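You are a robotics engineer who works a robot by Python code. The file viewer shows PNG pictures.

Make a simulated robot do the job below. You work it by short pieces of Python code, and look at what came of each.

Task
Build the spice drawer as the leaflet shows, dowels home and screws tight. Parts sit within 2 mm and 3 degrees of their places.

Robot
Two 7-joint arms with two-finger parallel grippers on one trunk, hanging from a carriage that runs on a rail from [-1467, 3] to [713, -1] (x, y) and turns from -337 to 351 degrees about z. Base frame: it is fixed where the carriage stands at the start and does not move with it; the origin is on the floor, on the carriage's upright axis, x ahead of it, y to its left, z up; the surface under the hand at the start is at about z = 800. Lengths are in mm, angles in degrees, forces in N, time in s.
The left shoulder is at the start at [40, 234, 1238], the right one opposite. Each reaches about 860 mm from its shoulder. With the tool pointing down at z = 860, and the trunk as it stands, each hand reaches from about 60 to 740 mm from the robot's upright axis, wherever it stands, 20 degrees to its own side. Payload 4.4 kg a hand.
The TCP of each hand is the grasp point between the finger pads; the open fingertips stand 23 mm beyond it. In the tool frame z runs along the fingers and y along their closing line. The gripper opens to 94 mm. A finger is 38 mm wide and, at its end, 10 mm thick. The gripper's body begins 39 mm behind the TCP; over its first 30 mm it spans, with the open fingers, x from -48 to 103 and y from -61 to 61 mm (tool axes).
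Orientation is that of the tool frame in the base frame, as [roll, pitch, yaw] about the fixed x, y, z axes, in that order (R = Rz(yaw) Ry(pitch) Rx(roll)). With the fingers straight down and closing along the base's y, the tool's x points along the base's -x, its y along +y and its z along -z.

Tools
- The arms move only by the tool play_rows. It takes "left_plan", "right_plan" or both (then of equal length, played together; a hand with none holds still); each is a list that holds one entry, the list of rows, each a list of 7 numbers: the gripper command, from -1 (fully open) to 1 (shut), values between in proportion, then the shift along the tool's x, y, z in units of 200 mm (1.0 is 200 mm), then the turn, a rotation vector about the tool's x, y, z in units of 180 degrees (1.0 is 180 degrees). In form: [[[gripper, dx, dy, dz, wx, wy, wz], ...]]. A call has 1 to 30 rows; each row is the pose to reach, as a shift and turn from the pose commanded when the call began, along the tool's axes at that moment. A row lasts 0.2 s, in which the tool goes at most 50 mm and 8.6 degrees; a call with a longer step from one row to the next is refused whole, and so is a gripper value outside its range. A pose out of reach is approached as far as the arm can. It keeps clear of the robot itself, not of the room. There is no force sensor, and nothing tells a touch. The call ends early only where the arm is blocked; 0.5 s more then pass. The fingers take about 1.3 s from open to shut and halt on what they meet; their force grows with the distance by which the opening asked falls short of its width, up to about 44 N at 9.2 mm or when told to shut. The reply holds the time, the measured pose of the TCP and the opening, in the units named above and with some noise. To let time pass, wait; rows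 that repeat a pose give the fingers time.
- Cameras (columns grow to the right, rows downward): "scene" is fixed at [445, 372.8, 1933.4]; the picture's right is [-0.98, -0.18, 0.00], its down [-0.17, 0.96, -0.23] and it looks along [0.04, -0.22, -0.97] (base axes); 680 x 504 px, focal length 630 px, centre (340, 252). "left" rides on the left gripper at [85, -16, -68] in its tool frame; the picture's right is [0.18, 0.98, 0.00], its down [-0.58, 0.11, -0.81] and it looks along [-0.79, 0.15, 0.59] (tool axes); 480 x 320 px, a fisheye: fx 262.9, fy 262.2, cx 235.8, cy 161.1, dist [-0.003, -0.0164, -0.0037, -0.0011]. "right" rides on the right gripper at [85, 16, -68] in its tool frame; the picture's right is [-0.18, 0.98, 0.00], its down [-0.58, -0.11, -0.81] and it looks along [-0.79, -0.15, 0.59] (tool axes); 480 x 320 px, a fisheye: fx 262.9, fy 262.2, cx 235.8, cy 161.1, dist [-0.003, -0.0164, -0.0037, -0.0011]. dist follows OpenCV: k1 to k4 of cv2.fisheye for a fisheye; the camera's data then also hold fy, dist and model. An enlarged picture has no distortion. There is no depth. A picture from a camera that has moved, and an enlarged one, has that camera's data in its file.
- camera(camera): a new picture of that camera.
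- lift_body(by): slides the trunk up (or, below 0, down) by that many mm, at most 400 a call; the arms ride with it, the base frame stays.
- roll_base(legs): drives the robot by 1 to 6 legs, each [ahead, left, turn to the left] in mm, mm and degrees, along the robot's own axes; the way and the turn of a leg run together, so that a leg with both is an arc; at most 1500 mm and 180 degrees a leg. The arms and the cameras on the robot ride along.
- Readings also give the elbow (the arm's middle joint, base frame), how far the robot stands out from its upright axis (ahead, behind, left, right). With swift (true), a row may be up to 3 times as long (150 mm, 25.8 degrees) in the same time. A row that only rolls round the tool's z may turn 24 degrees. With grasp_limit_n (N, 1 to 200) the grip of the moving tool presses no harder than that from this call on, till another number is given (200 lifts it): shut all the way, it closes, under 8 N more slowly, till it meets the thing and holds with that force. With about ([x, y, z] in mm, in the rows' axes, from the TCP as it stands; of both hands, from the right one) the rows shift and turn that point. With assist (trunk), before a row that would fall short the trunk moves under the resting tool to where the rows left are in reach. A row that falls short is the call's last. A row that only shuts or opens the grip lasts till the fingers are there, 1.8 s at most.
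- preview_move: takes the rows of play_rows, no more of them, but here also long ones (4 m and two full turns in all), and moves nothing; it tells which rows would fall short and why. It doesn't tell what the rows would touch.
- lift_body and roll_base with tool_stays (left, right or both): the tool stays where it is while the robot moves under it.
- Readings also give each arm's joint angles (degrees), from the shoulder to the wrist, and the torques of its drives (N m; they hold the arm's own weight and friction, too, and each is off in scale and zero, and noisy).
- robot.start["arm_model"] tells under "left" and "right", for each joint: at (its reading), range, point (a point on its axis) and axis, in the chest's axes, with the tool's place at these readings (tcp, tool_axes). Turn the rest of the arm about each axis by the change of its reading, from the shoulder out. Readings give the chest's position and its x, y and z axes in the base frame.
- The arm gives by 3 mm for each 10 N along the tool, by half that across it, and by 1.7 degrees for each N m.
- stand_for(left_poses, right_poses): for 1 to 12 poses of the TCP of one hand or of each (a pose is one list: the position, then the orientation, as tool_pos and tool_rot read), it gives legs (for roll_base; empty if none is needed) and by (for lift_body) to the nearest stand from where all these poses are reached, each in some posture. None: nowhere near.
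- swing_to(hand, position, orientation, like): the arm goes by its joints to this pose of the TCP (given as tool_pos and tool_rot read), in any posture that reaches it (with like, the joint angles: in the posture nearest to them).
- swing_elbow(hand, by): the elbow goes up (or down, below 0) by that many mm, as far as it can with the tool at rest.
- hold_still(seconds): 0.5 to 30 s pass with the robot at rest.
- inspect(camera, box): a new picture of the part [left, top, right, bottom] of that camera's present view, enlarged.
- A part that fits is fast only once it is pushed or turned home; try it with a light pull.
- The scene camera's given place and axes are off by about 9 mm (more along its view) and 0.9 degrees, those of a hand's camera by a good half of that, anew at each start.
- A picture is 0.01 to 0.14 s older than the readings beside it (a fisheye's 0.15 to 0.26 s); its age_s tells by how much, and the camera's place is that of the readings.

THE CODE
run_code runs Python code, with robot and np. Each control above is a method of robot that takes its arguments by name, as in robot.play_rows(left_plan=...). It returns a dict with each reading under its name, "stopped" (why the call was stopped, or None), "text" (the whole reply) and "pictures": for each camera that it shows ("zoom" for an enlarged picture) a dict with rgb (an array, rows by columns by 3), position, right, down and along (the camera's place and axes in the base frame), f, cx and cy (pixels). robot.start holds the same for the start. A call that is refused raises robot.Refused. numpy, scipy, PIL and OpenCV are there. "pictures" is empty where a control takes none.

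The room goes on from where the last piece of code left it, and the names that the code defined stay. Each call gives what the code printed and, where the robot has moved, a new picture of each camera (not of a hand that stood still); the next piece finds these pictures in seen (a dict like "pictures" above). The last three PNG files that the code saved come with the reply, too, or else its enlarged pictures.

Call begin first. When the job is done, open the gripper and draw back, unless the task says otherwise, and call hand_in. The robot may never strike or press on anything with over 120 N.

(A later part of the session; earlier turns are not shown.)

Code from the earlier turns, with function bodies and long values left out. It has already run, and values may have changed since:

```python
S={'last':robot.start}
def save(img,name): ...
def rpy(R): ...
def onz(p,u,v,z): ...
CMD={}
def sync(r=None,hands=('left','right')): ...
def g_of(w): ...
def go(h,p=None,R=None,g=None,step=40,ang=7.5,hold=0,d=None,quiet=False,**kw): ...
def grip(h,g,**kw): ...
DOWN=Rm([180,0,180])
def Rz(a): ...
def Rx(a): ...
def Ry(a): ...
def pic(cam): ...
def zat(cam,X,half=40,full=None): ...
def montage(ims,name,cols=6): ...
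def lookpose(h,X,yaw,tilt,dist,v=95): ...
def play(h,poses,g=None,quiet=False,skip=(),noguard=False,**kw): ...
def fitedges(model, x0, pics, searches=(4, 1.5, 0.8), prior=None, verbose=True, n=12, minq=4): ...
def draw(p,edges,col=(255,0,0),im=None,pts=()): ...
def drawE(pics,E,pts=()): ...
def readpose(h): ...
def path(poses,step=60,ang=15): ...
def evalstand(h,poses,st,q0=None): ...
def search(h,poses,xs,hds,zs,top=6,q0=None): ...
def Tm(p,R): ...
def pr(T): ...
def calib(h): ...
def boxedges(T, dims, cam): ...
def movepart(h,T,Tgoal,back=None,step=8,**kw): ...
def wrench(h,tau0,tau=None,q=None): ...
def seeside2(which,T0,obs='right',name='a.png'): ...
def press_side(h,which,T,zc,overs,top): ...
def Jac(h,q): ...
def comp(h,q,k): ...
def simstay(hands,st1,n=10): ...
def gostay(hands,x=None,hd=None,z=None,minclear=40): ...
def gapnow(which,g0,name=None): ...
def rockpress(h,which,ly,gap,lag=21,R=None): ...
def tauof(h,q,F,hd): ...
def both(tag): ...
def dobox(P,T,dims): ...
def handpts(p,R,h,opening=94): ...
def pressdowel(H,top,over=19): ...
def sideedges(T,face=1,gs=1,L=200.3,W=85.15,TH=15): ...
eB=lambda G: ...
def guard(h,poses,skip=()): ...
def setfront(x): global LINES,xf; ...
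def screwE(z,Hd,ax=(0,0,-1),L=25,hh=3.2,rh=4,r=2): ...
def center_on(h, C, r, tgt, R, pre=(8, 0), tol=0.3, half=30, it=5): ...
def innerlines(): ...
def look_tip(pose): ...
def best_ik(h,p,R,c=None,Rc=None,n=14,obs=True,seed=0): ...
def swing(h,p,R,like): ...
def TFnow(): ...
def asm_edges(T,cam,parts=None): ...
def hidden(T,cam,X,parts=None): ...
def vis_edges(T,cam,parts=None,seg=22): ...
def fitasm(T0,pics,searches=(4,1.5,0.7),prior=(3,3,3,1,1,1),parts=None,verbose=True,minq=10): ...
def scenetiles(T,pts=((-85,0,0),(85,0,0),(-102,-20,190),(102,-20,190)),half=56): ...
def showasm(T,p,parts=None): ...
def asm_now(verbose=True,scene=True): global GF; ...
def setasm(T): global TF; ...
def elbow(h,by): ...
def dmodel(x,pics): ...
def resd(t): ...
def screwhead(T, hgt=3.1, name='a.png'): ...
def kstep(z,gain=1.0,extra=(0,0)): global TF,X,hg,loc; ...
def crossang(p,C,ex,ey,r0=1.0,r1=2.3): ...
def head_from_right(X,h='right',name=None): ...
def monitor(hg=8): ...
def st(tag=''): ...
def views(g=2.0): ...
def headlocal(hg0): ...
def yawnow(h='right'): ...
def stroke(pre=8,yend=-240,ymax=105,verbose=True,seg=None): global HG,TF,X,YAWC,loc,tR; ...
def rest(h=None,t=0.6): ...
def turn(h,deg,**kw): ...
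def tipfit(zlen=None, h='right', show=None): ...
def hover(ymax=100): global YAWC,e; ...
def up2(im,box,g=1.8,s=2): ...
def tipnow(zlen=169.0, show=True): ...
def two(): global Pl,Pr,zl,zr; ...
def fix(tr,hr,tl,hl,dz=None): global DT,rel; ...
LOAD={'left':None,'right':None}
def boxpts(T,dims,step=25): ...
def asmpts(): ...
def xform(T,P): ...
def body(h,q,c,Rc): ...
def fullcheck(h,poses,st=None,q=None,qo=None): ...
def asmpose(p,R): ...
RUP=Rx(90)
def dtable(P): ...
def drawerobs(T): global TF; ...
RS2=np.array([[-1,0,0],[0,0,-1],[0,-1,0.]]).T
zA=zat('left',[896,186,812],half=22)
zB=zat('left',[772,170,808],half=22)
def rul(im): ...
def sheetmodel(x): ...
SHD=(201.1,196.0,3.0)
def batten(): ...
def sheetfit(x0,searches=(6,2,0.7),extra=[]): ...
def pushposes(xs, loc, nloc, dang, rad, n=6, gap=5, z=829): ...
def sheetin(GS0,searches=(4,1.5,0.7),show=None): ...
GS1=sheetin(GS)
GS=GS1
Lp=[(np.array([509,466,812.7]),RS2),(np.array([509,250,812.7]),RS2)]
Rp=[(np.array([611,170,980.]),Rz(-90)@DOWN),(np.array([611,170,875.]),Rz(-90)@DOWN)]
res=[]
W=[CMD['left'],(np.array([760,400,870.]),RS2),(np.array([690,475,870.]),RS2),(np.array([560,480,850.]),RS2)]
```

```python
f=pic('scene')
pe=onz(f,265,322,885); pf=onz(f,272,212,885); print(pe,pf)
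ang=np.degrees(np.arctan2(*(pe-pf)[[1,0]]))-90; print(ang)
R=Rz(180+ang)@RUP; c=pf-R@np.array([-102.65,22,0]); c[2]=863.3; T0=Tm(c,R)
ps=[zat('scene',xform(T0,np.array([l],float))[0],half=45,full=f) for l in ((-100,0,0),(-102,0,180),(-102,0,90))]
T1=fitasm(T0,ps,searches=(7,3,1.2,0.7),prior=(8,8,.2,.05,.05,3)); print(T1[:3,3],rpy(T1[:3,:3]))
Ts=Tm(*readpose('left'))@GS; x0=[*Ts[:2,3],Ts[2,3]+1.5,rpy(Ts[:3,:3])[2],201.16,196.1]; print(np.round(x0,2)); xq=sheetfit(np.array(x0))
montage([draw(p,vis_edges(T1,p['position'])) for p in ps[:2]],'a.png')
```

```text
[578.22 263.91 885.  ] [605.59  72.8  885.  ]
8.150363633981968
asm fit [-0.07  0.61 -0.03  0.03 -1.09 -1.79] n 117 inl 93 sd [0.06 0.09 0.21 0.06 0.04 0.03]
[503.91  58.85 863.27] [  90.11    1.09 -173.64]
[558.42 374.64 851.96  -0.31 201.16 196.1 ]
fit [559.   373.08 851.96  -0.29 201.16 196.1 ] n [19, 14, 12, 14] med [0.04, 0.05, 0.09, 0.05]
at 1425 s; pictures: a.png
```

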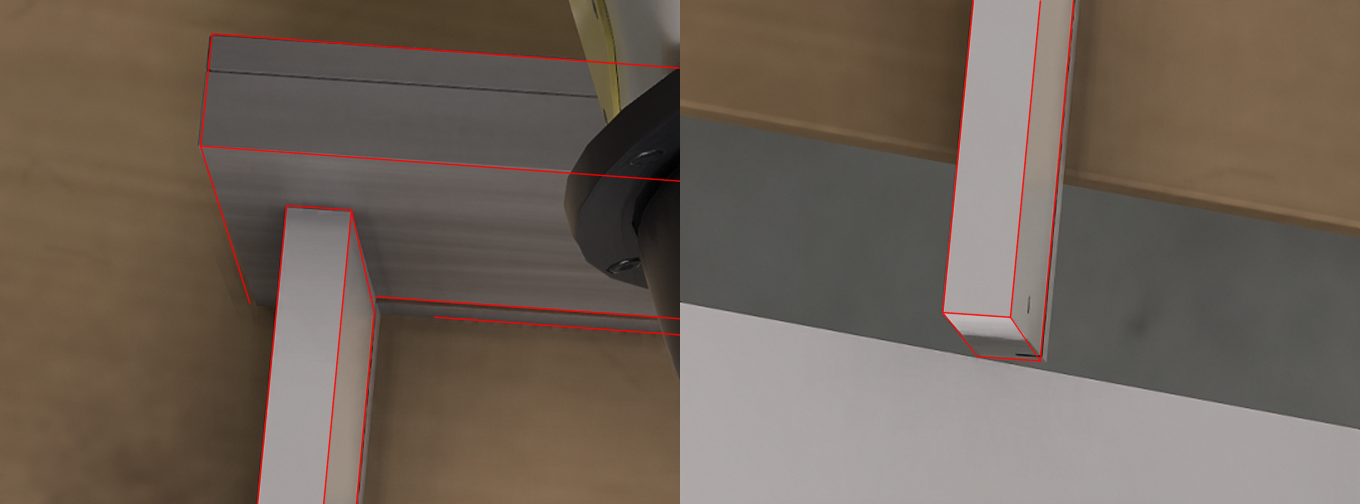

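```python
TF=Tm(np.array([503.9,58.9,863.3]),Rz(186.4)@RUP); drawerobs(TF)
go('left',d=[-40,8,0],step=15); rest('left',t=0.5)
for s_ in ((290,20,1240),(300,25,1240),(330,25,1260),(280,30,1220)): print(s_,simstay(['left','right'],s_))
c=xform(TF,np.array([[0,-50.3,200+202+6],[0,-50.3,200-10-6.]])); print(c)
Lp=[(c[0],Rz(6.4)@RS2),(c[1],Rz(6.4)@RS2)]
o=search('left',Lp,(220,290,360),(15,25,32),(1180,1240,1300),top=8,q0=S['last']['left_joint angles'])
```

```text
left t=1425.9 pos=[518.8 486.4 849.2] rot=[-90.    0.1 179.8] open=2.4 err=[-1.2 -1.6 -0.8] rerr=[-0.  -0.1 -0.2] q=[  11.   61.  -52.   69.  144. -106.  -46.] 
left t=1426.4 pos=[519.5 486.8 848.3] rot=[-90.    0.2 179.8] open=2.4 err=[-0.5 -1.2 -1.7] rerr=[-0.  -0.2 -0.2] q=[  11.   61.  -52.   69.  144. -106.  -46.] 
(290, 20, 1240) {'left': (246, np.float64(0.0), 9, array([  25.,   52.,  -50.,   62.,  146., -105.,  -32.])), 'right': (20, np.float64(0.1), 11, array([  68.,   29.,  -75.,   98., -109.,   96.,  -90.]))}
(300, 25, 1240) {'left': (238, np.float64(0.0), 7, array([  30.,   47.,  -52.,   59.,  143., -108.,  -30.])), 'right': (24, np.float64(0.0), 12, array([  66.,   36.,  -74.,  105., -109.,   96.,  -86.]))}
(330, 25, 1260) {'left': (244, np.float64(0.1), 7, array([  27.,   49.,  -52.,   59.,  142., -108.,  -34.])), 'right': (50, np.float64(0.1), 13, array([  64.,   36.,  -76.,  109., -111.,   95.,  -81.]))}
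(280, 30, 1220) {'left': (222, np.float64(0.1), 4, array([  37.,   40.,  -53.,   54.,  140., -111.,  -25.])), 'right': (20, np.float64(0.0), 9, array([  66.,   42.,  -71.,  107., -106.,   97.,  -86.]))}
[[458.42 464.36 813.  ]
 [483.39 241.75 813.  ]]
((220, 25, 1180), np.float64(16.7), 17, 116, array([ 27.,  50., -49.,  70., 147., -96., -24.]), array([ 20.,  43., -55.,  97., 138., -64., -15.]), 10)
((360, 32, 1180), np.float64(16.7), 17, 116, array([ 19.,  59., -50.,  81., 147., -98., -29.]), array([ 11.,  52., -57., 110., 136., -65., -20.]), 10)
((290, 32, 1180), np.float64(16.4), 16, 116, array([ 27.,  50., -51.,  74., 145., -99., -24.]), array([ 18.,  44., -57., 102., 135., -67., -14.]), 10)
((290, 25, 1240), np.float64(16.3), 16, 116, array([ 19.,  52., -50.,  66., 146., -99., -35.]), array([ 11.,  45., -56.,  95., 138., -66., -26.]), 10)
((360, 25, 1240), np.float64(15.5), 16, 116, array([ 11.,  59., -50.,  73., 148., -97., -41.]), array([  3.,  52., -56., 102., 140., -64., -32.]), 10)
((220, 32, 1180), np.float64(14.2), 14, 116, array([  34.,   41.,  -52.,   63.,  142., -101.,  -21.]), array([ 25.,  35., -57.,  92., 134., -70., -11.]), 11)
((220, 25, 1240), np.float64(13.6), 14, 116, array([  28.,   43.,  -51.,   56.,  143., -101.,  -32.]), array([ 18.,  37., -55.,  86., 137., -69., -22.]), 11)
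((290, 25, 1180), np.float64(13.6), 14, 116, array([ 18.,  59., -48.,  79., 150., -94., -29.]), array([ 13.,  51., -55., 106., 140., -61., -20.]), 9)
at 1426 s; pictures: scene, left
```

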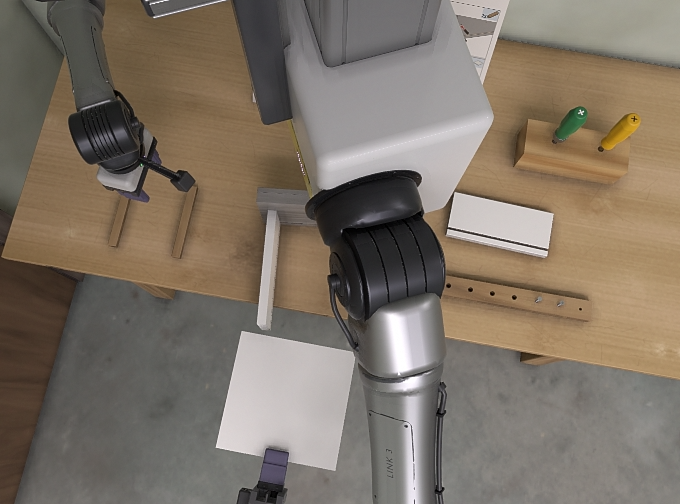

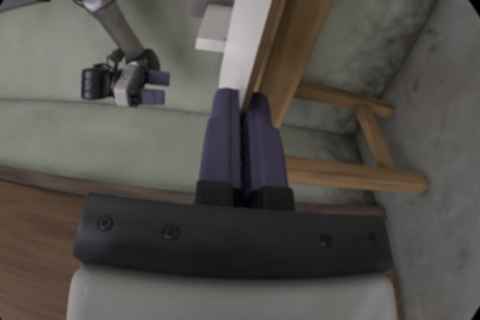

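```python
W=[CMD['right'],(np.array([800,190,1030.]),Rz(0)@DOWN)]; print(fullcheck('right',path(W)))
go('right',*W[1],step=30); rest(t=0.5); elbow('right',90)
for s_ in ((260,25,1240),(240,25,1240),(280,27,1240)): print(s_,simstay(['left','right'],s_))
```

```text
{'err': np.float64(0.0), 'marg': 10, 'q': array([  64.,   13.,  -78.,  115., -112.,  105.,  -57.])}
right t=1428.3 pos=[ 798.8  190.8 1028.8] rot=[-179.9    0.1 -180. ] open=53.7 err=[-1.2  0.8 -1.2] rerr=[-0.1 -0.1 -0. ] q=[  69.   14.  -84.  115. -108.   99.  -55.] 
elbow None [975.7, -77.1, 1242.2] [85.2, 13.3, -100.7, 114.8, -99.3, 81.4, -50.9]
(260, 25, 1240) {'left': (238, np.float64(0.0), 5, array([  35.,   42.,  -52.,   51.,  141., -110.,  -29.])), 'right': (136, np.float64(0.0), 28, array([ 89.,  20., -96.,  84., -90.,  83., -90.]))}
(240, 25, 1240) {'left': (234, np.float64(0.0), 4, array([  38.,   39.,  -53.,   46.,  140., -111.,  -29.])), 'right': (136, np.float64(0.0), 28, array([ 89.,  19., -96.,  80., -90.,  83., -94.]))}
(280, 27, 1240) {'left': (235, np.float64(0.0), 5, array([  34.,   42.,  -53.,   53.,  141., -110.,  -28.])), 'right': (137, np.float64(0.0), 28, array([ 89.,  23., -97.,  90., -91.,  83., -85.]))}
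at 1431 s; pictures: scene, right
```

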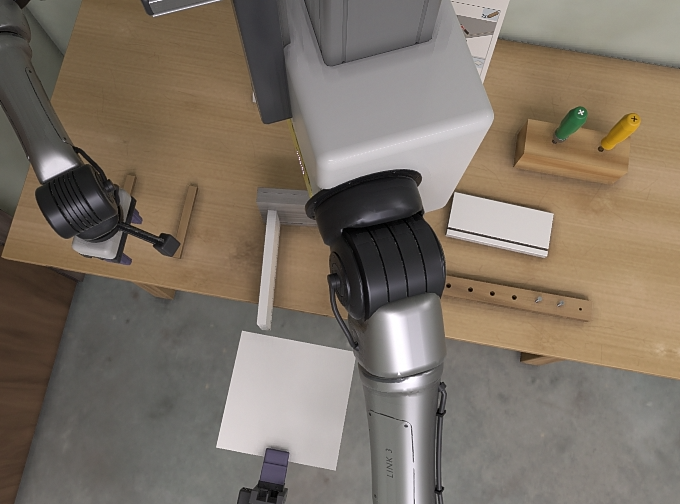

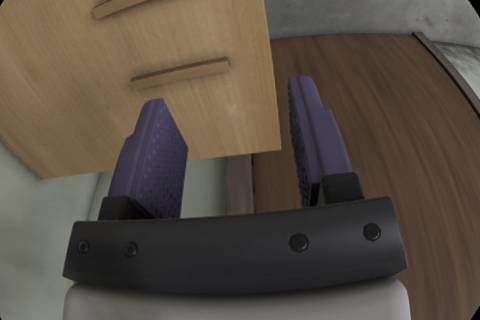

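```python
LOAD['left']=xform(GS,boxpts(np.eye(4),SHD,8))
W=[CMD['left'],(np.array([480,492,845.]),Rz(6.4)@RS2),(np.array([456,484,830.]),Rz(6.4)@RS2)]; c_=fullcheck('left',path(W,step=10,ang=2)); print(c_)
assert c_.get('load-drawer',99)>10
for w in W[1:]: go('left',*w,step=15,quiet=True)
rest('left',t=0.5); gostay(['left','right'],250,25,1240); sync()
T1=fitasm(TF,scenetiles(TF),searches=(4,1.5,0.7),prior=(8,8,.2,.001,.001,3)); print(T1[:3,3],rpy(T1[:3,:3]))
save(zat('scene',[490,230,830],half=110)['rgb'],'a.png')
```

```text
{'err': np.float64(0.1), 'marg': 8, 'q': array([   1.,   64.,  -51.,   68.,  148., -103.,  -55.]), 'load-table': 61, 'load-drawer': 16}
left t=1432.8 pos=[454.8 483.3 829.3] rot=[ -90.     0.2 -174. ] open=2.4 err=[-1.2 -0.7 -0.7] rerr=[ 0.02 -0.2  -0.4 ] q=[   0.   64.  -50.   68.  147. -103.  -55.] 
{'left': (255, np.float64(0.0), 12, array([  25.,   49.,  -50.,   60.,  145., -102.,  -32.])), 'right': (136, np.float64(0.0), 28, array([ 89.,  19., -96.,  82., -90.,  83., -92.]))}
stand [252.1, -1.0, 25.1] [253.8, -0.7, 1239.5] [457.8, 482.4, 828.4] [801.4, 189.1, 1029.0] [758.9, -134.4, 1229.6] [193.5, 524.0, 1007.3]
asm fit [-0.13 -0.36  0.15 -0.   -0.   -0.03] n 218 inl 173 sd [0.03 0.06 0.2  0.   0.   0.02]
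[503.77  58.54 863.45] [  90.      0.   -173.63]
at 1442 s; pictures: scene, left, a.png
```

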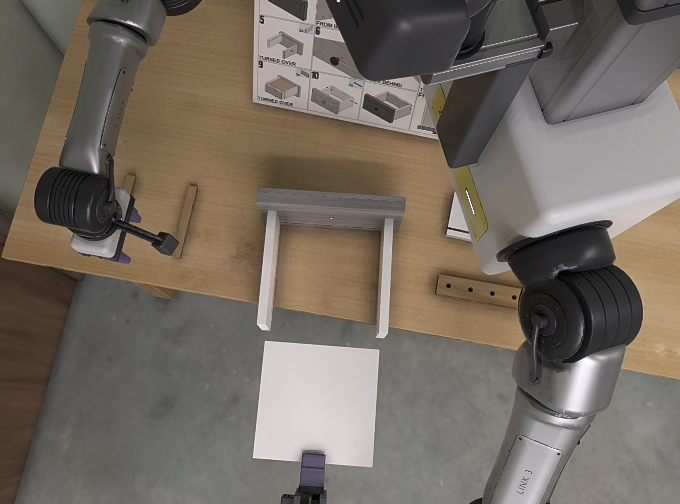

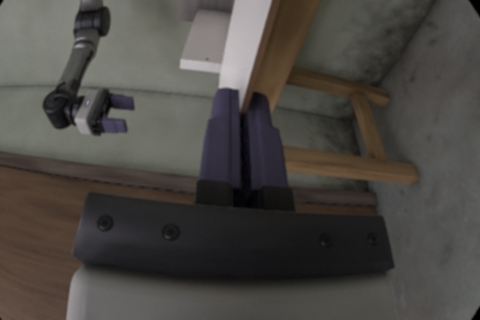

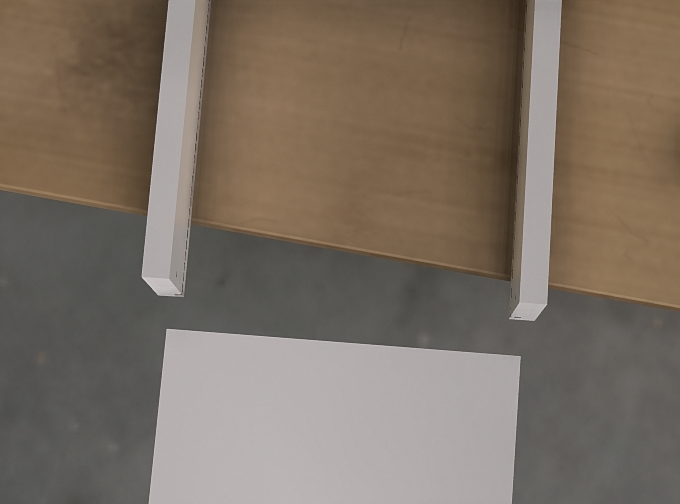

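```python
TF=T1; drawerobs(TF)
def Dframe(T): return Tm(xform(T,np.array([[0,-50.3,200.]]))[0],T[:3,:3]@(Rz(180)@RUP).T)
DD=Dframe(TF); print(DD)
def sheetgoal(X=0,Y=8,Z=0,yaw=0,roll=0,pitch=0):
    # the middle of the leading edge at (X,Y,Z) of the drawer's mouth
    R=Rz(yaw)@Ry(roll)@Rx(pitch); return DD@Tm(np.array([X,Y,Z],float)+R@[0,98,0],R)
CA=xform(DD,np.array([[-98,0,0.]]))[0]; CB=xform(DD,np.array([[98,0,0.]]))[0]
pL,RL=lookpose('right',CA,-200,0,250,v=150); print(pL)
W=[CMD['right'],(np.array([700,150,1030.]),Rz(-100)@DOWN),(pL+[30,0,90],Rz(-200)@DOWN),(pL,RL)]; print(fullcheck('right',path(W,step=20)))
```

```text
[[  0.99  -0.11  -0.   481.58]
 [  0.11   0.99   0.   257.3 ]
 [  0.    -0.     1.   813.15]
 [  0.     0.     0.     1.  ]]
[477.73 191.28 901.48]
{'err': np.float64(0.0), 'marg': 12, 'q': array([  71.,    3., -105.,  114., -114.,   84.,  160.]), 'hand-drawer': 51, 'otherload': 67}
at 1442 s; pictures: none, as the robot has not moved
```

```python
grip('right',-1.0,quiet=True)
for w in W[1:]: go('right',*w,step=30,quiet=True)
rest(t=0.5)
TS=Tm(*readpose('left'))@GS; movepart('left',TS,sheetgoal(0,8,0),step=6)
def corners(name='a.png',g=1.3):
    global zA,zB,sA,sB
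    zA=zat('right',CA+DD[:3,1]*3,half=20); zB=zat('left',CB+DD[:3,1]*3,half=20); f=pic('scene'); sA=zat('scene',CA+DD[:3,1]*3,half=20,full=f); sB=zat('scene',CB+DD[:3,1]*3,half=20,full=f)
    if name: montage([np.clip(x*g,0,255).astype(np.uint8) for x in (np.rot90(zB['rgb'],-1),zA['rgb'],sB['rgb'][12:492,100:580],sA['rgb'][12:492,100:580])],name,cols=2)
corners()
```

```text
at 1453 s; pictures: scene, right, left, a.png
```

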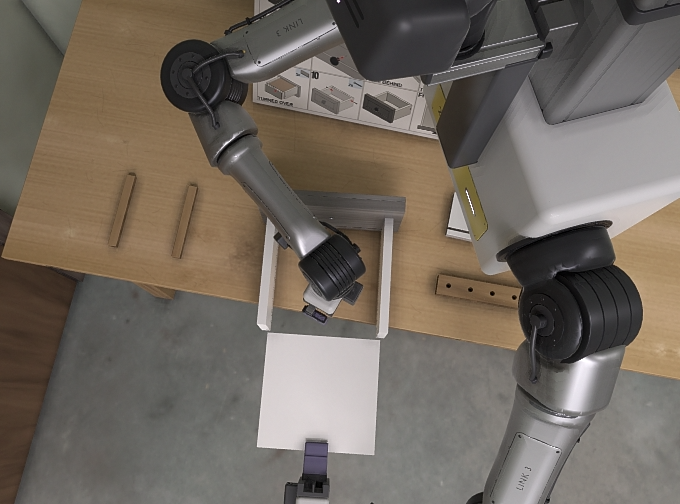

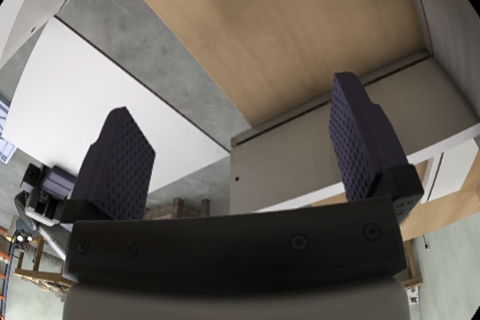

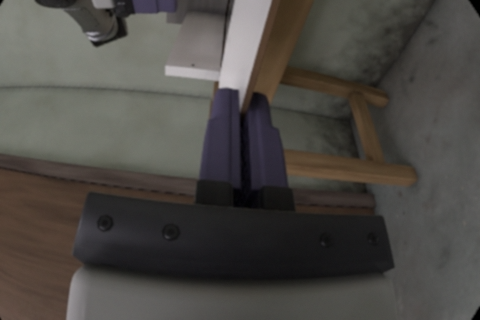

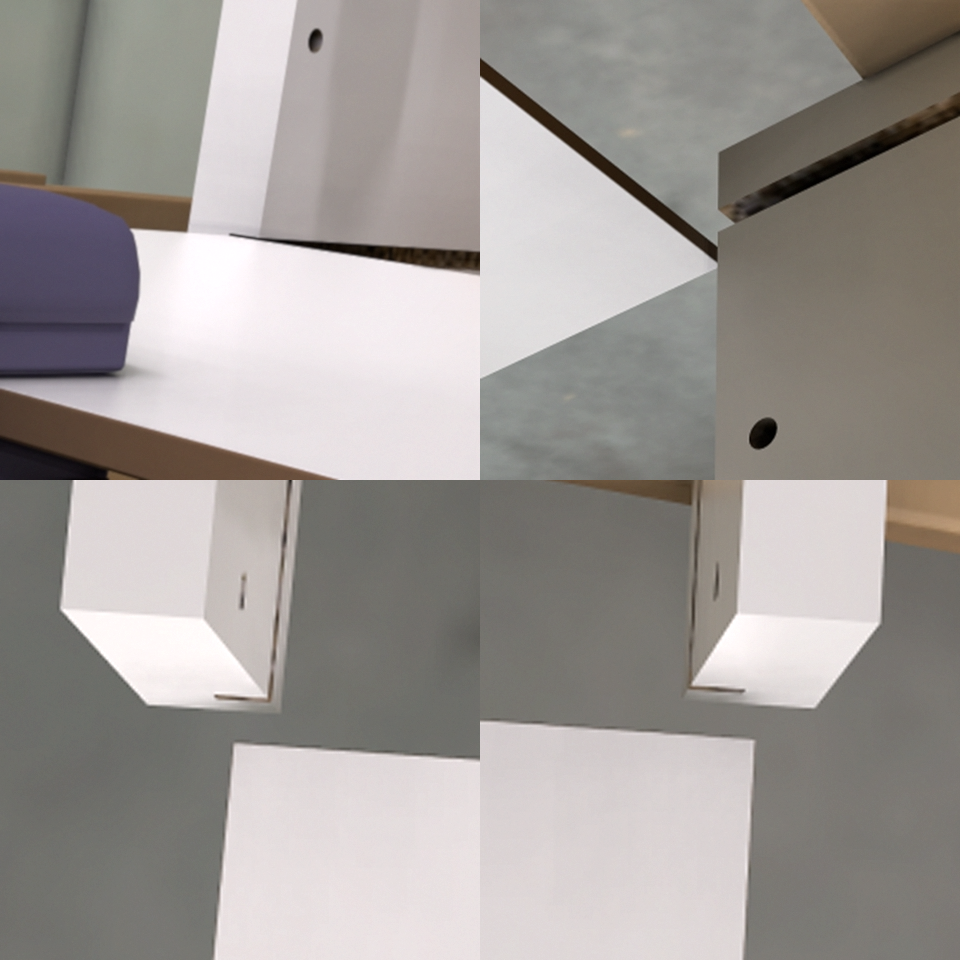

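```python
def mouthfit(x0,show='b.png',gw=(2,2)):
    pics=[zB,zA,sB,sA]
    def model(x):
        X,Y,yaw,ZA,ZB=x[:5]; E=[]; a=SHD[0]/2; R=Rz(yaw)
        def sp(u,v,dz): 
            p=np.array([X,Y,0])+R@[u,v,0]; p[2]=(ZA+ZB)/2+(ZB-ZA)/2*u/a+dz; return p
        for i,s in enumerate((1,-1,1,-1)):
            o=x[5+3*i:8+3*i]; L=[]
            if i==0: L=[([95.15,-3,2],[95.15,-35,2]),([95.15,0,4],[95.15,0,40]),([110.15,0,4],[110.15,0,40]),(sp(a,5,1.5),sp(a,20,1.5)),(sp(a-14,0,1.5),sp(a-30,0,1.5))]
            if i==1: L=[([-95.15,-3,2],[-95.15,-25,2]),([-95.15,-5,-2],[-95.15,-25,-2]),([-95.15,0,12],[-95.15,0,35]),([-95.15,0,-11.5],[-95.15,0,-3.5]),(sp(-a+8,0,1.5),sp(-a+35,0,1.5)),(sp(-a+8,0,-1.5),sp(-a+35,0,-1.5)),(sp(-a,5,1.5),sp(-a,25,1.5))]
            if i>1: L=[([s*110.15,0,-8],[s*110.15,0,40]),([s*95.15,0,8],[s*95.15,0,60]),([s*96,0,2],[s*100.5,0,2]),([s*96,0,-12.5],[s*109,0,-12.5]),(sp(s*a,2,1.5),sp(s*a,25,1.5)),(sp(s*(a-2),0,1.5),sp(s*(a-25),0,1.5))]
            E+=[(xform(DD,np.array([A],float))[0]+o,xform(DD,np.array([B],float))[0]+o,0,[i]) for A,B in L]
        return E
    x=fitedges(model,np.r_[x0,np.zeros(12)],pics,searches=(2.2,1.0,0.5),prior=[3,3,1,3,3]+[1,1,1]*2+[.3,.3,.1]*2,verbose=False,n=8,minq=6)
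    if show: 
        D=drawE(pics,model(x)); montage([np.rot90(D[0],-1),D[1],D[2][12:492,100:580],D[3][12:492,100:580]],show,cols=2)
    a=SHD[0]/2; print('X %.2f Y %.2f yaw %.2f ZA %.2f ZB %.2f'%tuple(x[:5]),'YA %.1f YB %.1f'%(x[1]-a*np.radians(x[2]),x[1]+a*np.radians(x[2])),'offs',np.round(x[5:],1))
    return x[:5]
xm=mouthfit([-1.5,7.5,0,0,0])
```

```text
X -2.13 Y 5.27 yaw -0.02 ZA -0.58 ZB 0.49 YA 5.3 YB 5.2 offs [ 0.1  0.3 -1.1  0.5  0.5 -0.3 -0.1  0.3 -0.   0.1  0.3 -0. ]
at 1453 s; pictures: b.png
```

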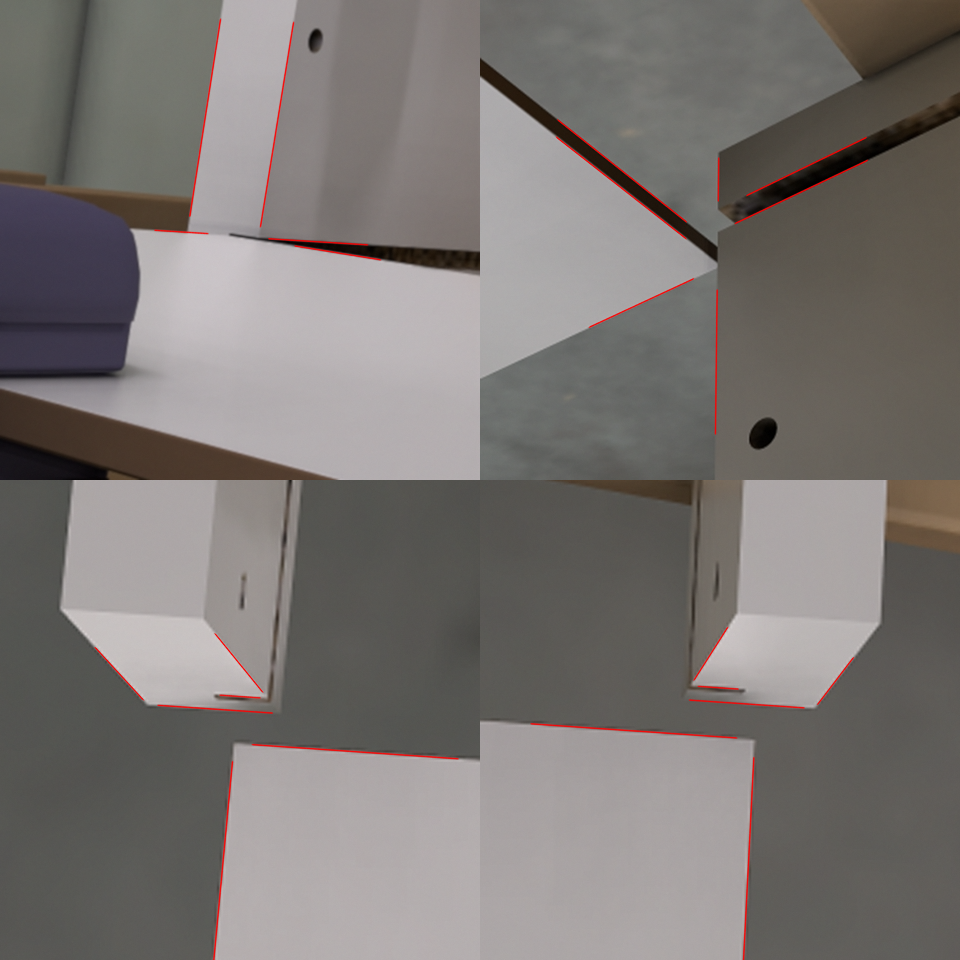

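```python
def nudge(xm,goal,back=0,gain=(1,1,1,1,1)):
    e=(np.array(goal)-xm)*np.array(gain); a=SHD[0]/2
    C=xform(DD,np.array([[xm[0],xm[1],0]]))[0]; Rd=DD[:3,:3]@Rz(e[2])@Ry(-np.degrees((e[4]-e[3])/(2*a)))@DD[:3,:3].T
    t=DD[:3,:3]@[e[0],e[1],(e[3]+e[4])/2]; p,R=CMD['left']; pn=C+t+Rd@(p-C); Rn=Rd@R
    ps=([(pn+DD[:3,1]*back,Rn)] if back else [])+[(pn,Rn)]
    play('left',path([CMD['left']]+ps,step=3,ang=1)[1:],quiet=True,skip=('drawer','table')); rest('left',t=0.7)
goal=[0,4,-0.7,0,0]
for k in range(5):
    nudge(xm,goal,back=3 if k else 0,gain=(1,1,1,1,1) if k==0 else (.7,.7,.7,.7,.7)); corners(None); xm=mouthfit(np.array(goal,float),show='b.png')
    if abs(xm[0])<0.45 and max(abs(xm[3]),abs(xm[4]))<0.35: break
```

```text
left t=1454.6 pos=[460.2 465.7 813.8] rot=[ -89.6   -0.3 -174.1] open=2.4 err=[-1.26  0.91  1.78] rerr=[-0.16  0.1   0.1 ] q=[  24.   47.  -51.   60.  144. -101.  -33.] 
X 0.67 Y 4.98 yaw -0.54 ZA 0.83 ZB 0.38 YA 5.9 YB 4.0 offs [-1.2 -0.3 -1.   0.3  0.5 -0.4 -0.1  0.3 -0.   0.1  0.3 -0. ]
left t=1456.2 pos=[461.8 464.4 813. ] rot=[ -89.6   -0.3 -174.6] open=2.4 err=[0.33 0.31 1.4 ] rerr=[-0.17  0.19 -0.28] q=[  24.   47.  -51.   61.  144. -101.  -32.] 
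X -1.00 Y 4.15 yaw -1.05 ZA 0.52 ZB -0.02 YA 6.0 YB 2.3 offs [ 0.4  0.6 -1.1  0.4  0.6 -0.5 -0.1  0.3 -0.   0.1  0.3 -0. ]
left t=1457.7 pos=[461.  462.1 812.4] rot=[ -89.9   -0.2 -174.1] open=2.4 err=[-0.32 -1.89  0.97] rerr=[ 0.12  0.23 -0.03] q=[  24.   47.  -51.   61.  144. -100.  -32.] 
X 0.89 Y 3.67 yaw -0.47 ZA -0.47 ZB 1.12 YA 4.5 YB 2.9 offs [-0.   1.2 -1.2  0.4  0.5 -0.4 -0.1  0.4 -0.   0.1  0.4 -0. ]
left t=1459.2 pos=[460.8 462.3 812.4] rot=[ -89.9   -0.2 -174.1] open=2.4 err=[-0.44 -1.9   1.21] rerr=[ 0.16 -0.09  0.13] q=[  24.   47.  -51.   61.  144. -100.  -32.] 
X 0.74 Y 3.85 yaw -0.46 ZA -0.51 ZB 1.14 YA 4.7 YB 3.0 offs [-0.   1.2 -1.3  0.5  0.5 -0.4 -0.1  0.4 -0.   0.1  0.4 -0. ]
left t=1460.9 pos=[461.4 464.6 811.5] rot=[ -89.6   -0.7 -174.6] open=2.4 err=[0.11 0.29 0.54] rerr=[-0.15  0.05 -0.2 ] q=[  24.   47.  -51.   60.  144. -101.  -32.] 
X -0.69 Y 3.68 yaw -1.04 ZA 0.83 ZB -1.32 YA 5.5 YB 1.8 offs [-0.1  0.3  0.6  0.4  0.6 -0.4 -0.1  0.3 -0.   0.1  0.3 -0. ]
at 1461 s; pictures: scene, left, b.png
```

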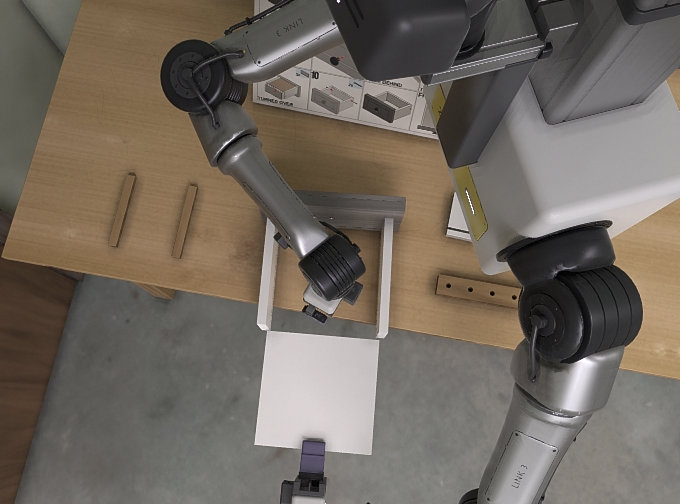

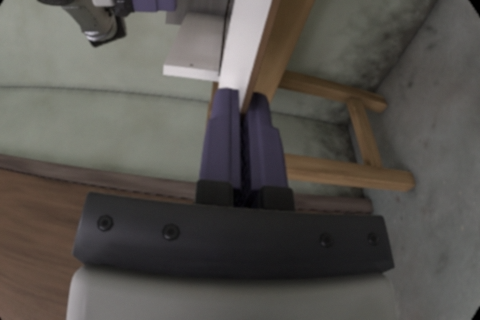

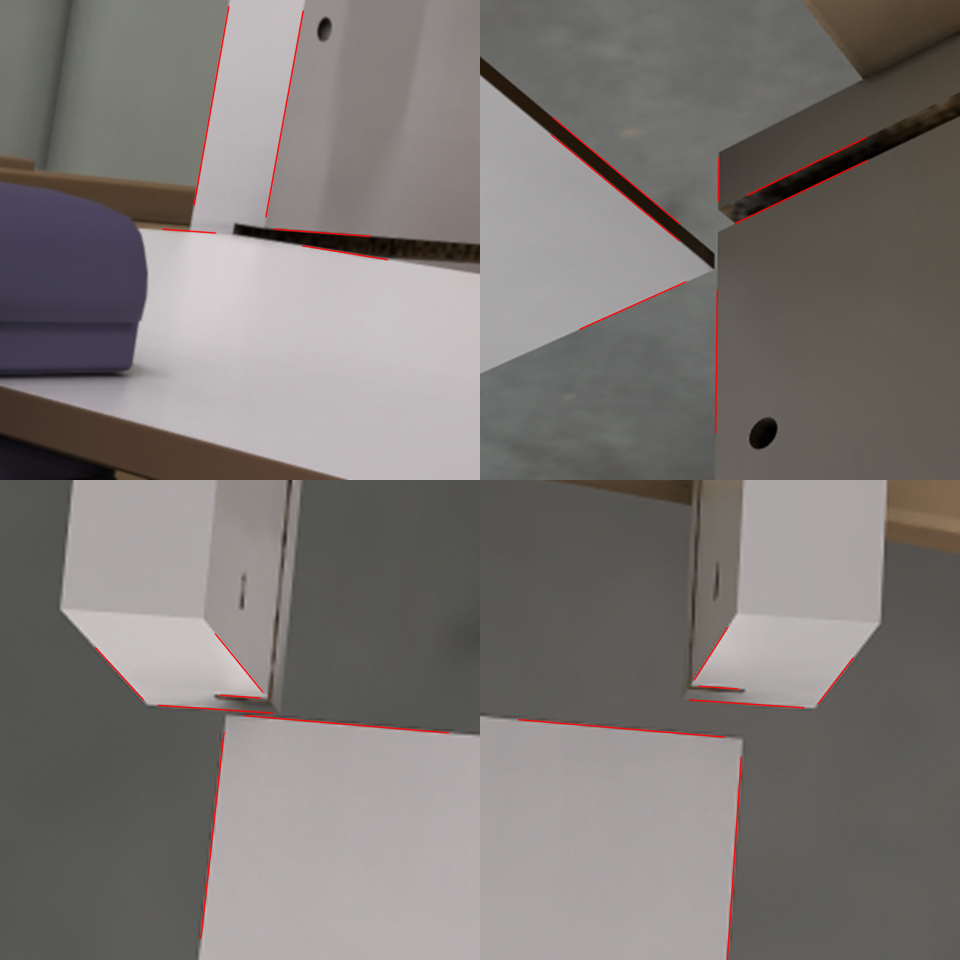

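```python
def shift(X=0,Y=0,Z=0,step=2):
    go('left',d=DD[:3,:3]@[X,Y,Z],step=step,quiet=True,skip=('drawer','table')); rest('left',t=0.6)
goal=np.array([-0.6,5.6,-2.1,0.3,-0.3]); nudge(xm,goal); corners(None); xm=mouthfit(goal,show='b.png')
for k in range(6):
    if abs(xm[4])<0.3 and xm[0]<0.3: break
    shift(X=min(0,-0.5-xm[0])*.7,Z=-xm[4]*0.8); corners(None); xm=mouthfit(xm,show='b.png')
```

```text
left t=1462.3 pos=[464.6 465.8 812.5] rot=[ -90.    -0.1 -175.6] open=2.4 err=[-0.33 -0.75  1.27] rerr=[ 0.25 -0.07 -0.14] q=[  25.   46.  -51.   59.  143. -102.  -32.] 
X -0.35 Y 4.88 yaw -2.01 ZA -0.91 ZB -1.24 YA 8.4 YB 1.3 offs [ 0.3  0.6 -0.   0.3  0.6 -0.5 -0.1  0.3 -0.   0.1  0.3 -0. ]
left t=1463.6 pos=[464.3 467.  814.3] rot=[ -90.    -0.1 -175.6] open=2.4 err=[-0.53  0.46  2.08] rerr=[ 0.25 -0.07 -0.14] q=[  25.   46.  -51.   59.  143. -102.  -32.] 
X -0.75 Y 5.94 yaw -1.97 ZA 0.39 ZB 1.28 YA 9.4 YB 2.5 offs [ 0.6  1.  -0.3  0.2  0.6 -0.5 -0.1  0.4 -0.   0.1  0.4 -0. ]
left t=1464.6 pos=[464.8 466.9 812.2] rot=[ -90.    -0.1 -175.6] open=2.4 err=[-0.03  0.36  1.  ] rerr=[ 0.25 -0.07 -0.14] q=[  25.   46.  -51.   59.  143. -102.  -32.] 
X -0.82 Y 5.85 yaw -1.95 ZA -0.99 ZB 1.04 YA 9.3 YB 2.4 offs [-0.8  0.3 -1.6  0.3  0.6 -0.5 -0.1  0.4 -0.   0.1  0.4 -0. ]
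left t=1465.6 pos=[464.7 467.  811.7] rot=[ -90.    -0.1 -175.6] open=2.4 err=[-0.13  0.46  1.33] rerr=[ 0.25 -0.07 -0.14] q=[  25.   46.  -51.   59.  143. -102.  -33.] 
X -0.88 Y 5.94 yaw -1.98 ZA -1.49 ZB -0.66 YA 9.4 YB 2.5 offs [ 0.4  2.   0.   0.4  0.5 -0.4 -0.1  0.3 -0.   0.1  0.4 -0. ]
left t=1466.5 pos=[464.7 467.  811.7] rot=[ -90.    -0.1 -175.6] open=2.4 err=[-0.13  0.46  0.81] rerr=[ 0.25 -0.07 -0.14] q=[  25.   46.  -51.   59.  143. -102.  -33.] 
X -0.76 Y 5.85 yaw -2.02 ZA -1.35 ZB -1.78 YA 9.4 YB 2.3 offs [ 0.4  1.9  0.   0.3  0.6 -0.5 -0.1  0.3 -0.   0.1  0.3 -0. ]
left t=1467.9 pos=[463.8 467.9 812.8] rot=[ -89.7   -0.1 -175.6] open=2.4 err=[-1.03  1.36  0.48] rerr=[-0.05 -0.1  -0.14] q=[  25.   46.  -51.   59.  143. -102.  -32.] 
X -1.00 Y 6.38 yaw -2.03 ZA 1.28 ZB 0.76 YA 9.9 YB 2.8 offs [-0.3  0.1 -0.1  0.5  0.4 -0.3 -0.1  0.3 -0.   0.1  0.3 -0. ]
left t=1469.1 pos=[465.4 467.2 814. ] rot=[ -89.7   -0.1 -175.6] open=2.4 err=[0.57 0.66 2.29] rerr=[-0.05 -0.1  -0.14] q=[  25.   46.  -51.   59.  143. -102.  -32.] 
X -0.05 Y 6.39 yaw -1.99 ZA 0.95 ZB 1.16 YA 9.9 YB 2.9 offs [-0.5  0.1 -0.8  0.3  0.6 -0.5 -0.1  0.3 -0.   0.1  0.3 -0. ]
at 1469 s; pictures: scene, left, b.png
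```

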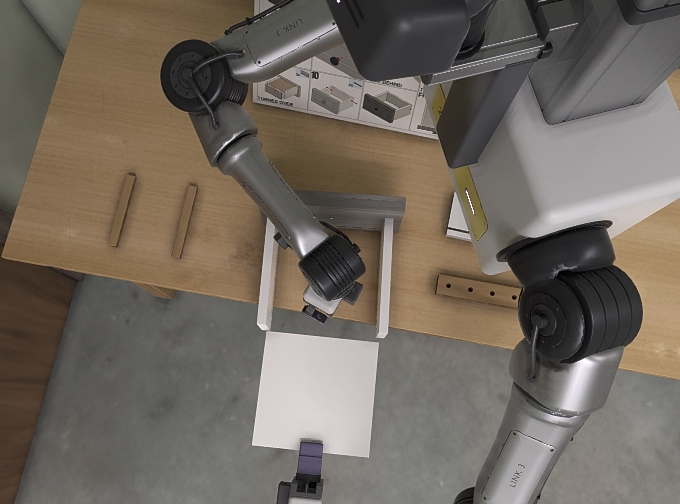

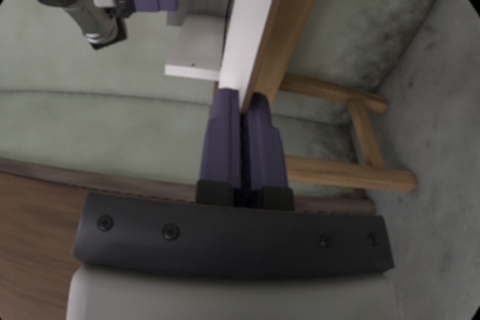

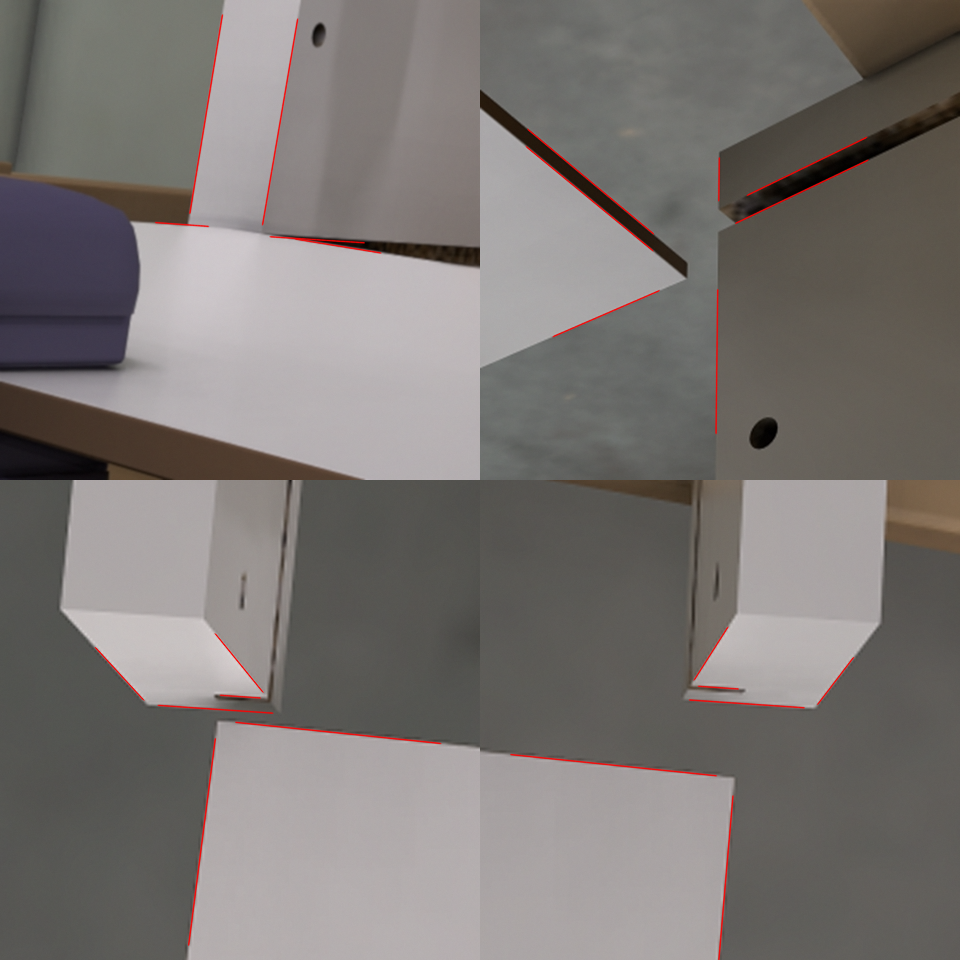

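```python
shift(Y=4)
Rg=DD[:3,:3]@Rz(-180)@DOWN; pg=xform(DD,np.array([[0,-213.2,0]]))[0]; pg[2]=925
W=[CMD['right'],(CMD['right'][0]+[0,0,70],CMD['right'][1]),(pg+[0,20,60],Rg),(pg+[0,0,40],Rg),(pg,Rg)]; print(fullcheck('right',path(W,step=20)))
go('right',*W[1],step=25,quiet=True,g=g_of(55))
for w in W[2:4]: go('right',*w,step=25,quiet=True,skip=('drawer',))
rest(t=0.5); go('right',*W[4],step=8,skip=('drawer',)); rest(t=0.5)
grip('right',1.0,skip=('drawer',)); rest(t=0.6)
T1=fitasm(TF,scenetiles(TF),searches=(3,1.5,0.7),prior=(3,3,.2,.05,.05,1)); print(T1[:3,3],rpy(T1[:3,:3])); TF=T1; drawerobs(TF); DD=Dframe(TF)
CA=xform(DD,np.array([[-98,0,0.]]))[0]; CB=xform(DD,np.array([[98,0,0.]]))[0]
corners()
```

```text
left t=1470.3 pos=[463.3 469.8 813.3] rot=[ -89.7   -0.1 -175.6] open=2.4 err=[-1.08 -0.71  1.59] rerr=[-0.05 -0.1  -0.14] q=[  26.   46.  -51.   58.  143. -103.  -33.] 
{'err': np.float64(0.0), 'marg': 2, 'q': array([  75.,   24., -110.,  139., -119.,   84.,  137.]), 'hand-drawer': 30, 'otherload': 64}
right t=1475.7 pos=[505.5  44.4 926.7] rot=[-179.9    0.1    6.1] open=55.0 err=[ 0.26 -1.02  1.7 ] rerr=[ 0.09  0.11 -0.27] q=[  74.   25. -109.  139. -119.   84.  137.] 
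right t=1477.3 pos=[505.3  44.4 926.3] rot=[-179.9    0.1    6.5] open=26.8 err=[ 0.06 -1.02  1.3 ] rerr=[0.09 0.11 0.13] q=[  74.   25. -109.  139. -119.   84.  137.] 
asm fit [ 0.05 -0.27  0.13 -0.05 -0.02  0.07] n 206 inl 174 sd [0.03 0.06 0.19 0.04 0.03 0.02]
[503.82  58.26 863.58] [  90.05    0.01 -173.56]
at 1478 s; pictures: scene, right, left, a.png
```

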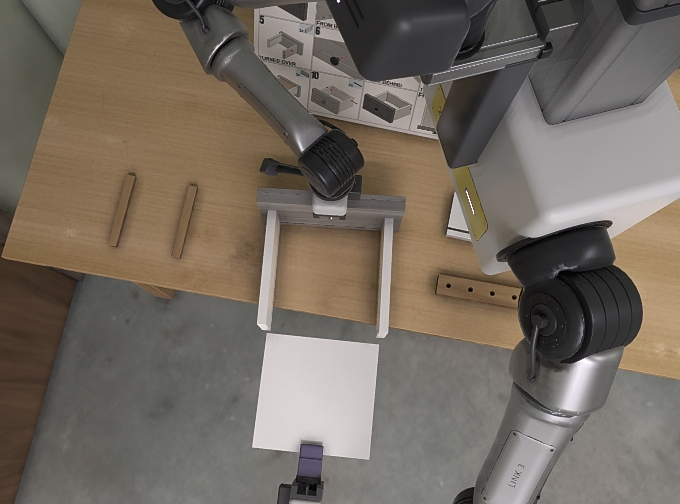

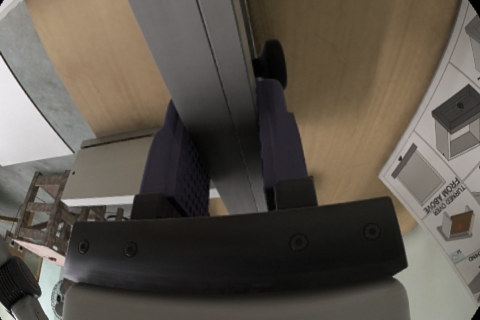

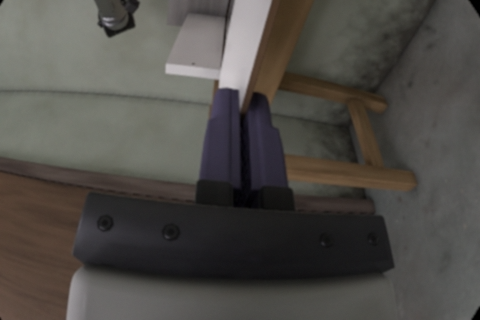

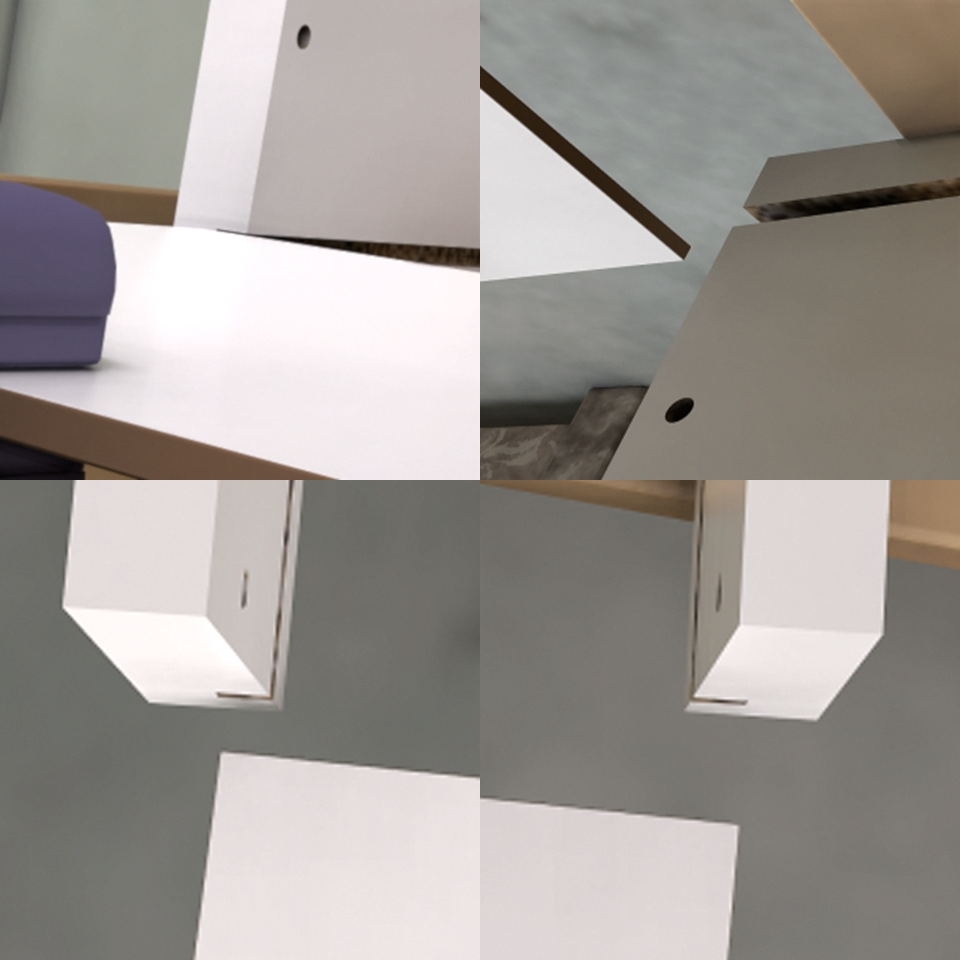

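```python
xm=mouthfit(np.array([-.3,10,-2,.8,.7]),show=None); tL=S['last']['left_joint torques']
YB=xm[1]+100.5*np.radians(xm[2])
shift(X=-0.8-xm[0],Y=-YB-2,Z=-0.4,step=1.5); corners('a.png',g=1.1); xm=mouthfit(xm+[-.6,-YB-1,0,-.4,-.4],show=None); print(wrench('left',tL)[0])
```

```text
X -0.52 Y 10.16 yaw -2.05 ZA 0.80 ZB 1.30 YA 13.8 YB 6.6 offs [ 0.4  2.  -0.8  1.1  0.7 -1.3 -0.1  0.3 -0.   0.1  0.3 -0. ]
left t=1480.2 pos=[464.5 463.3 811.7] rot=[ -89.7   -0.1 -175.6] open=2.4 err=[-0.56  1.33  0.38] rerr=[-0.05 -0.1  -0.14] q=[  25.   46.  -51.   60.  143. -102.  -32.] 
X -0.26 Y 2.60 yaw -2.00 ZA -1.25 ZB 1.15 YA 6.1 YB -0.9 offs [-0.3  0.2 -1.2 -0.   1.8  1.7 -0.1  0.3 -0.   0.1  0.3 -0. ]
[ 1.31  1.56 -2.3 ]
at 1480 s; pictures: scene, left, a.png
```

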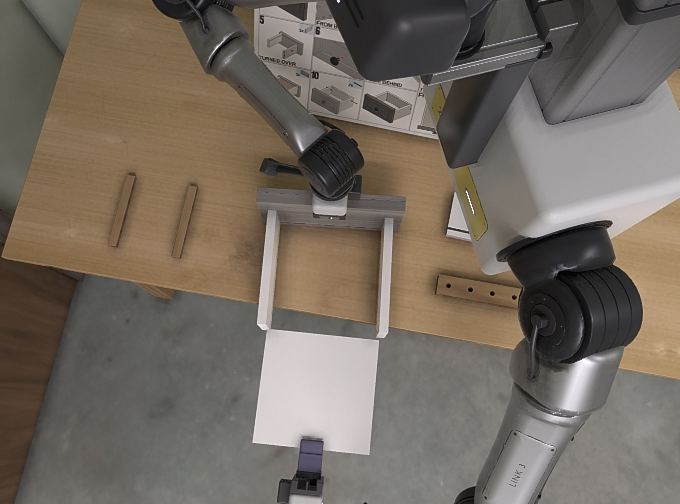

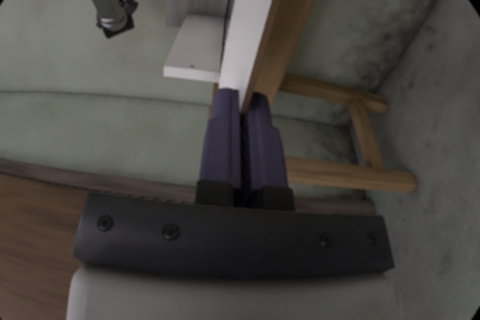

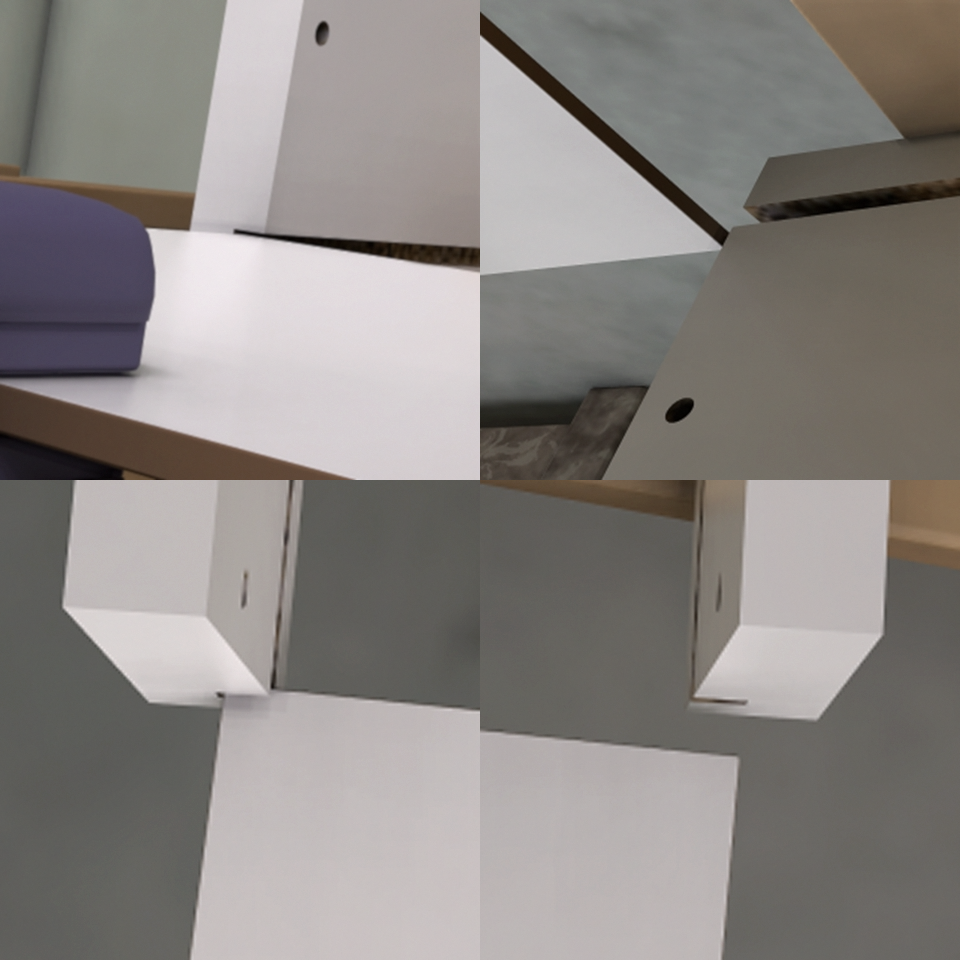

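```python
shift(Y=-3,step=1.5); corners(None,g=1.1)
def Aonly(xm,show='a.png'):
    def m1(o): return [(xform(DD,np.array([A],float))[0]+o,xform(DD,np.array([B],float))[0]+o,0) for A,B in [([-95.15,-3,2],[-95.15,-25,2]),([-95.15,-6,-12.5],[-95.15,-20,-12.5]),([-95.15,0,15],[-95.15,0,40]),([-95.15,0,-11.5],[-95.15,0,-3.5])]]
    o=fitedges(m1,np.zeros(3),[zA],searches=(2.5,1,.5),prior=(2,2,2),verbose=False,minq=6)
    def m2(x):
        R=Rz(xm[2]); sp=lambda u,v:xform(DD,(np.array([xm[0],xm[1]+x[1],x[0]+1.5])+R@[u,v,0])[None])[0]+o
        return [(sp(-100.55,8),sp(-100.55,25),0),(sp(-90,0),sp(-65,0),0)]
    x=fitedges(m2,[0,0],[zA],searches=(1.6,.8,.4),prior=(3,.7),verbose=False,minq=25)
    if show: montage([draw(zA,m1(o)+m2(x)),np.rot90(zB['rgb'],-1),sB['rgb'][12:492,100:580],sA['rgb'][12:492,100:580]],show,cols=2)
    print('ZA',x,o); return x[0]
xm=mouthfit(xm+[0,-3,0,0,0],show=None); ZA=Aonly(xm)
```

```text
left t=1481.4 pos=[465.4 461.7 811.3] rot=[ -89.5   -0.1 -175.5] open=2.4 err=[-0.    2.71 -0.02] rerr=[-0.25 -0.11 -0.04] q=[  25.   46.  -51.   60.  143. -102.  -32.] 
X -0.46 Y -0.09 yaw -2.04 ZA -0.40 ZB 0.77 YA 3.5 YB -3.7 offs [-0.   0.7 -0.6  1.5  0.3 -1.  -0.2  0.3 -0.   0.1  0.3 -0. ]
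ZA [-0.37  0.02] [ 1.17  0.62 -1.25]
at 1481 s; pictures: scene, a.png
```

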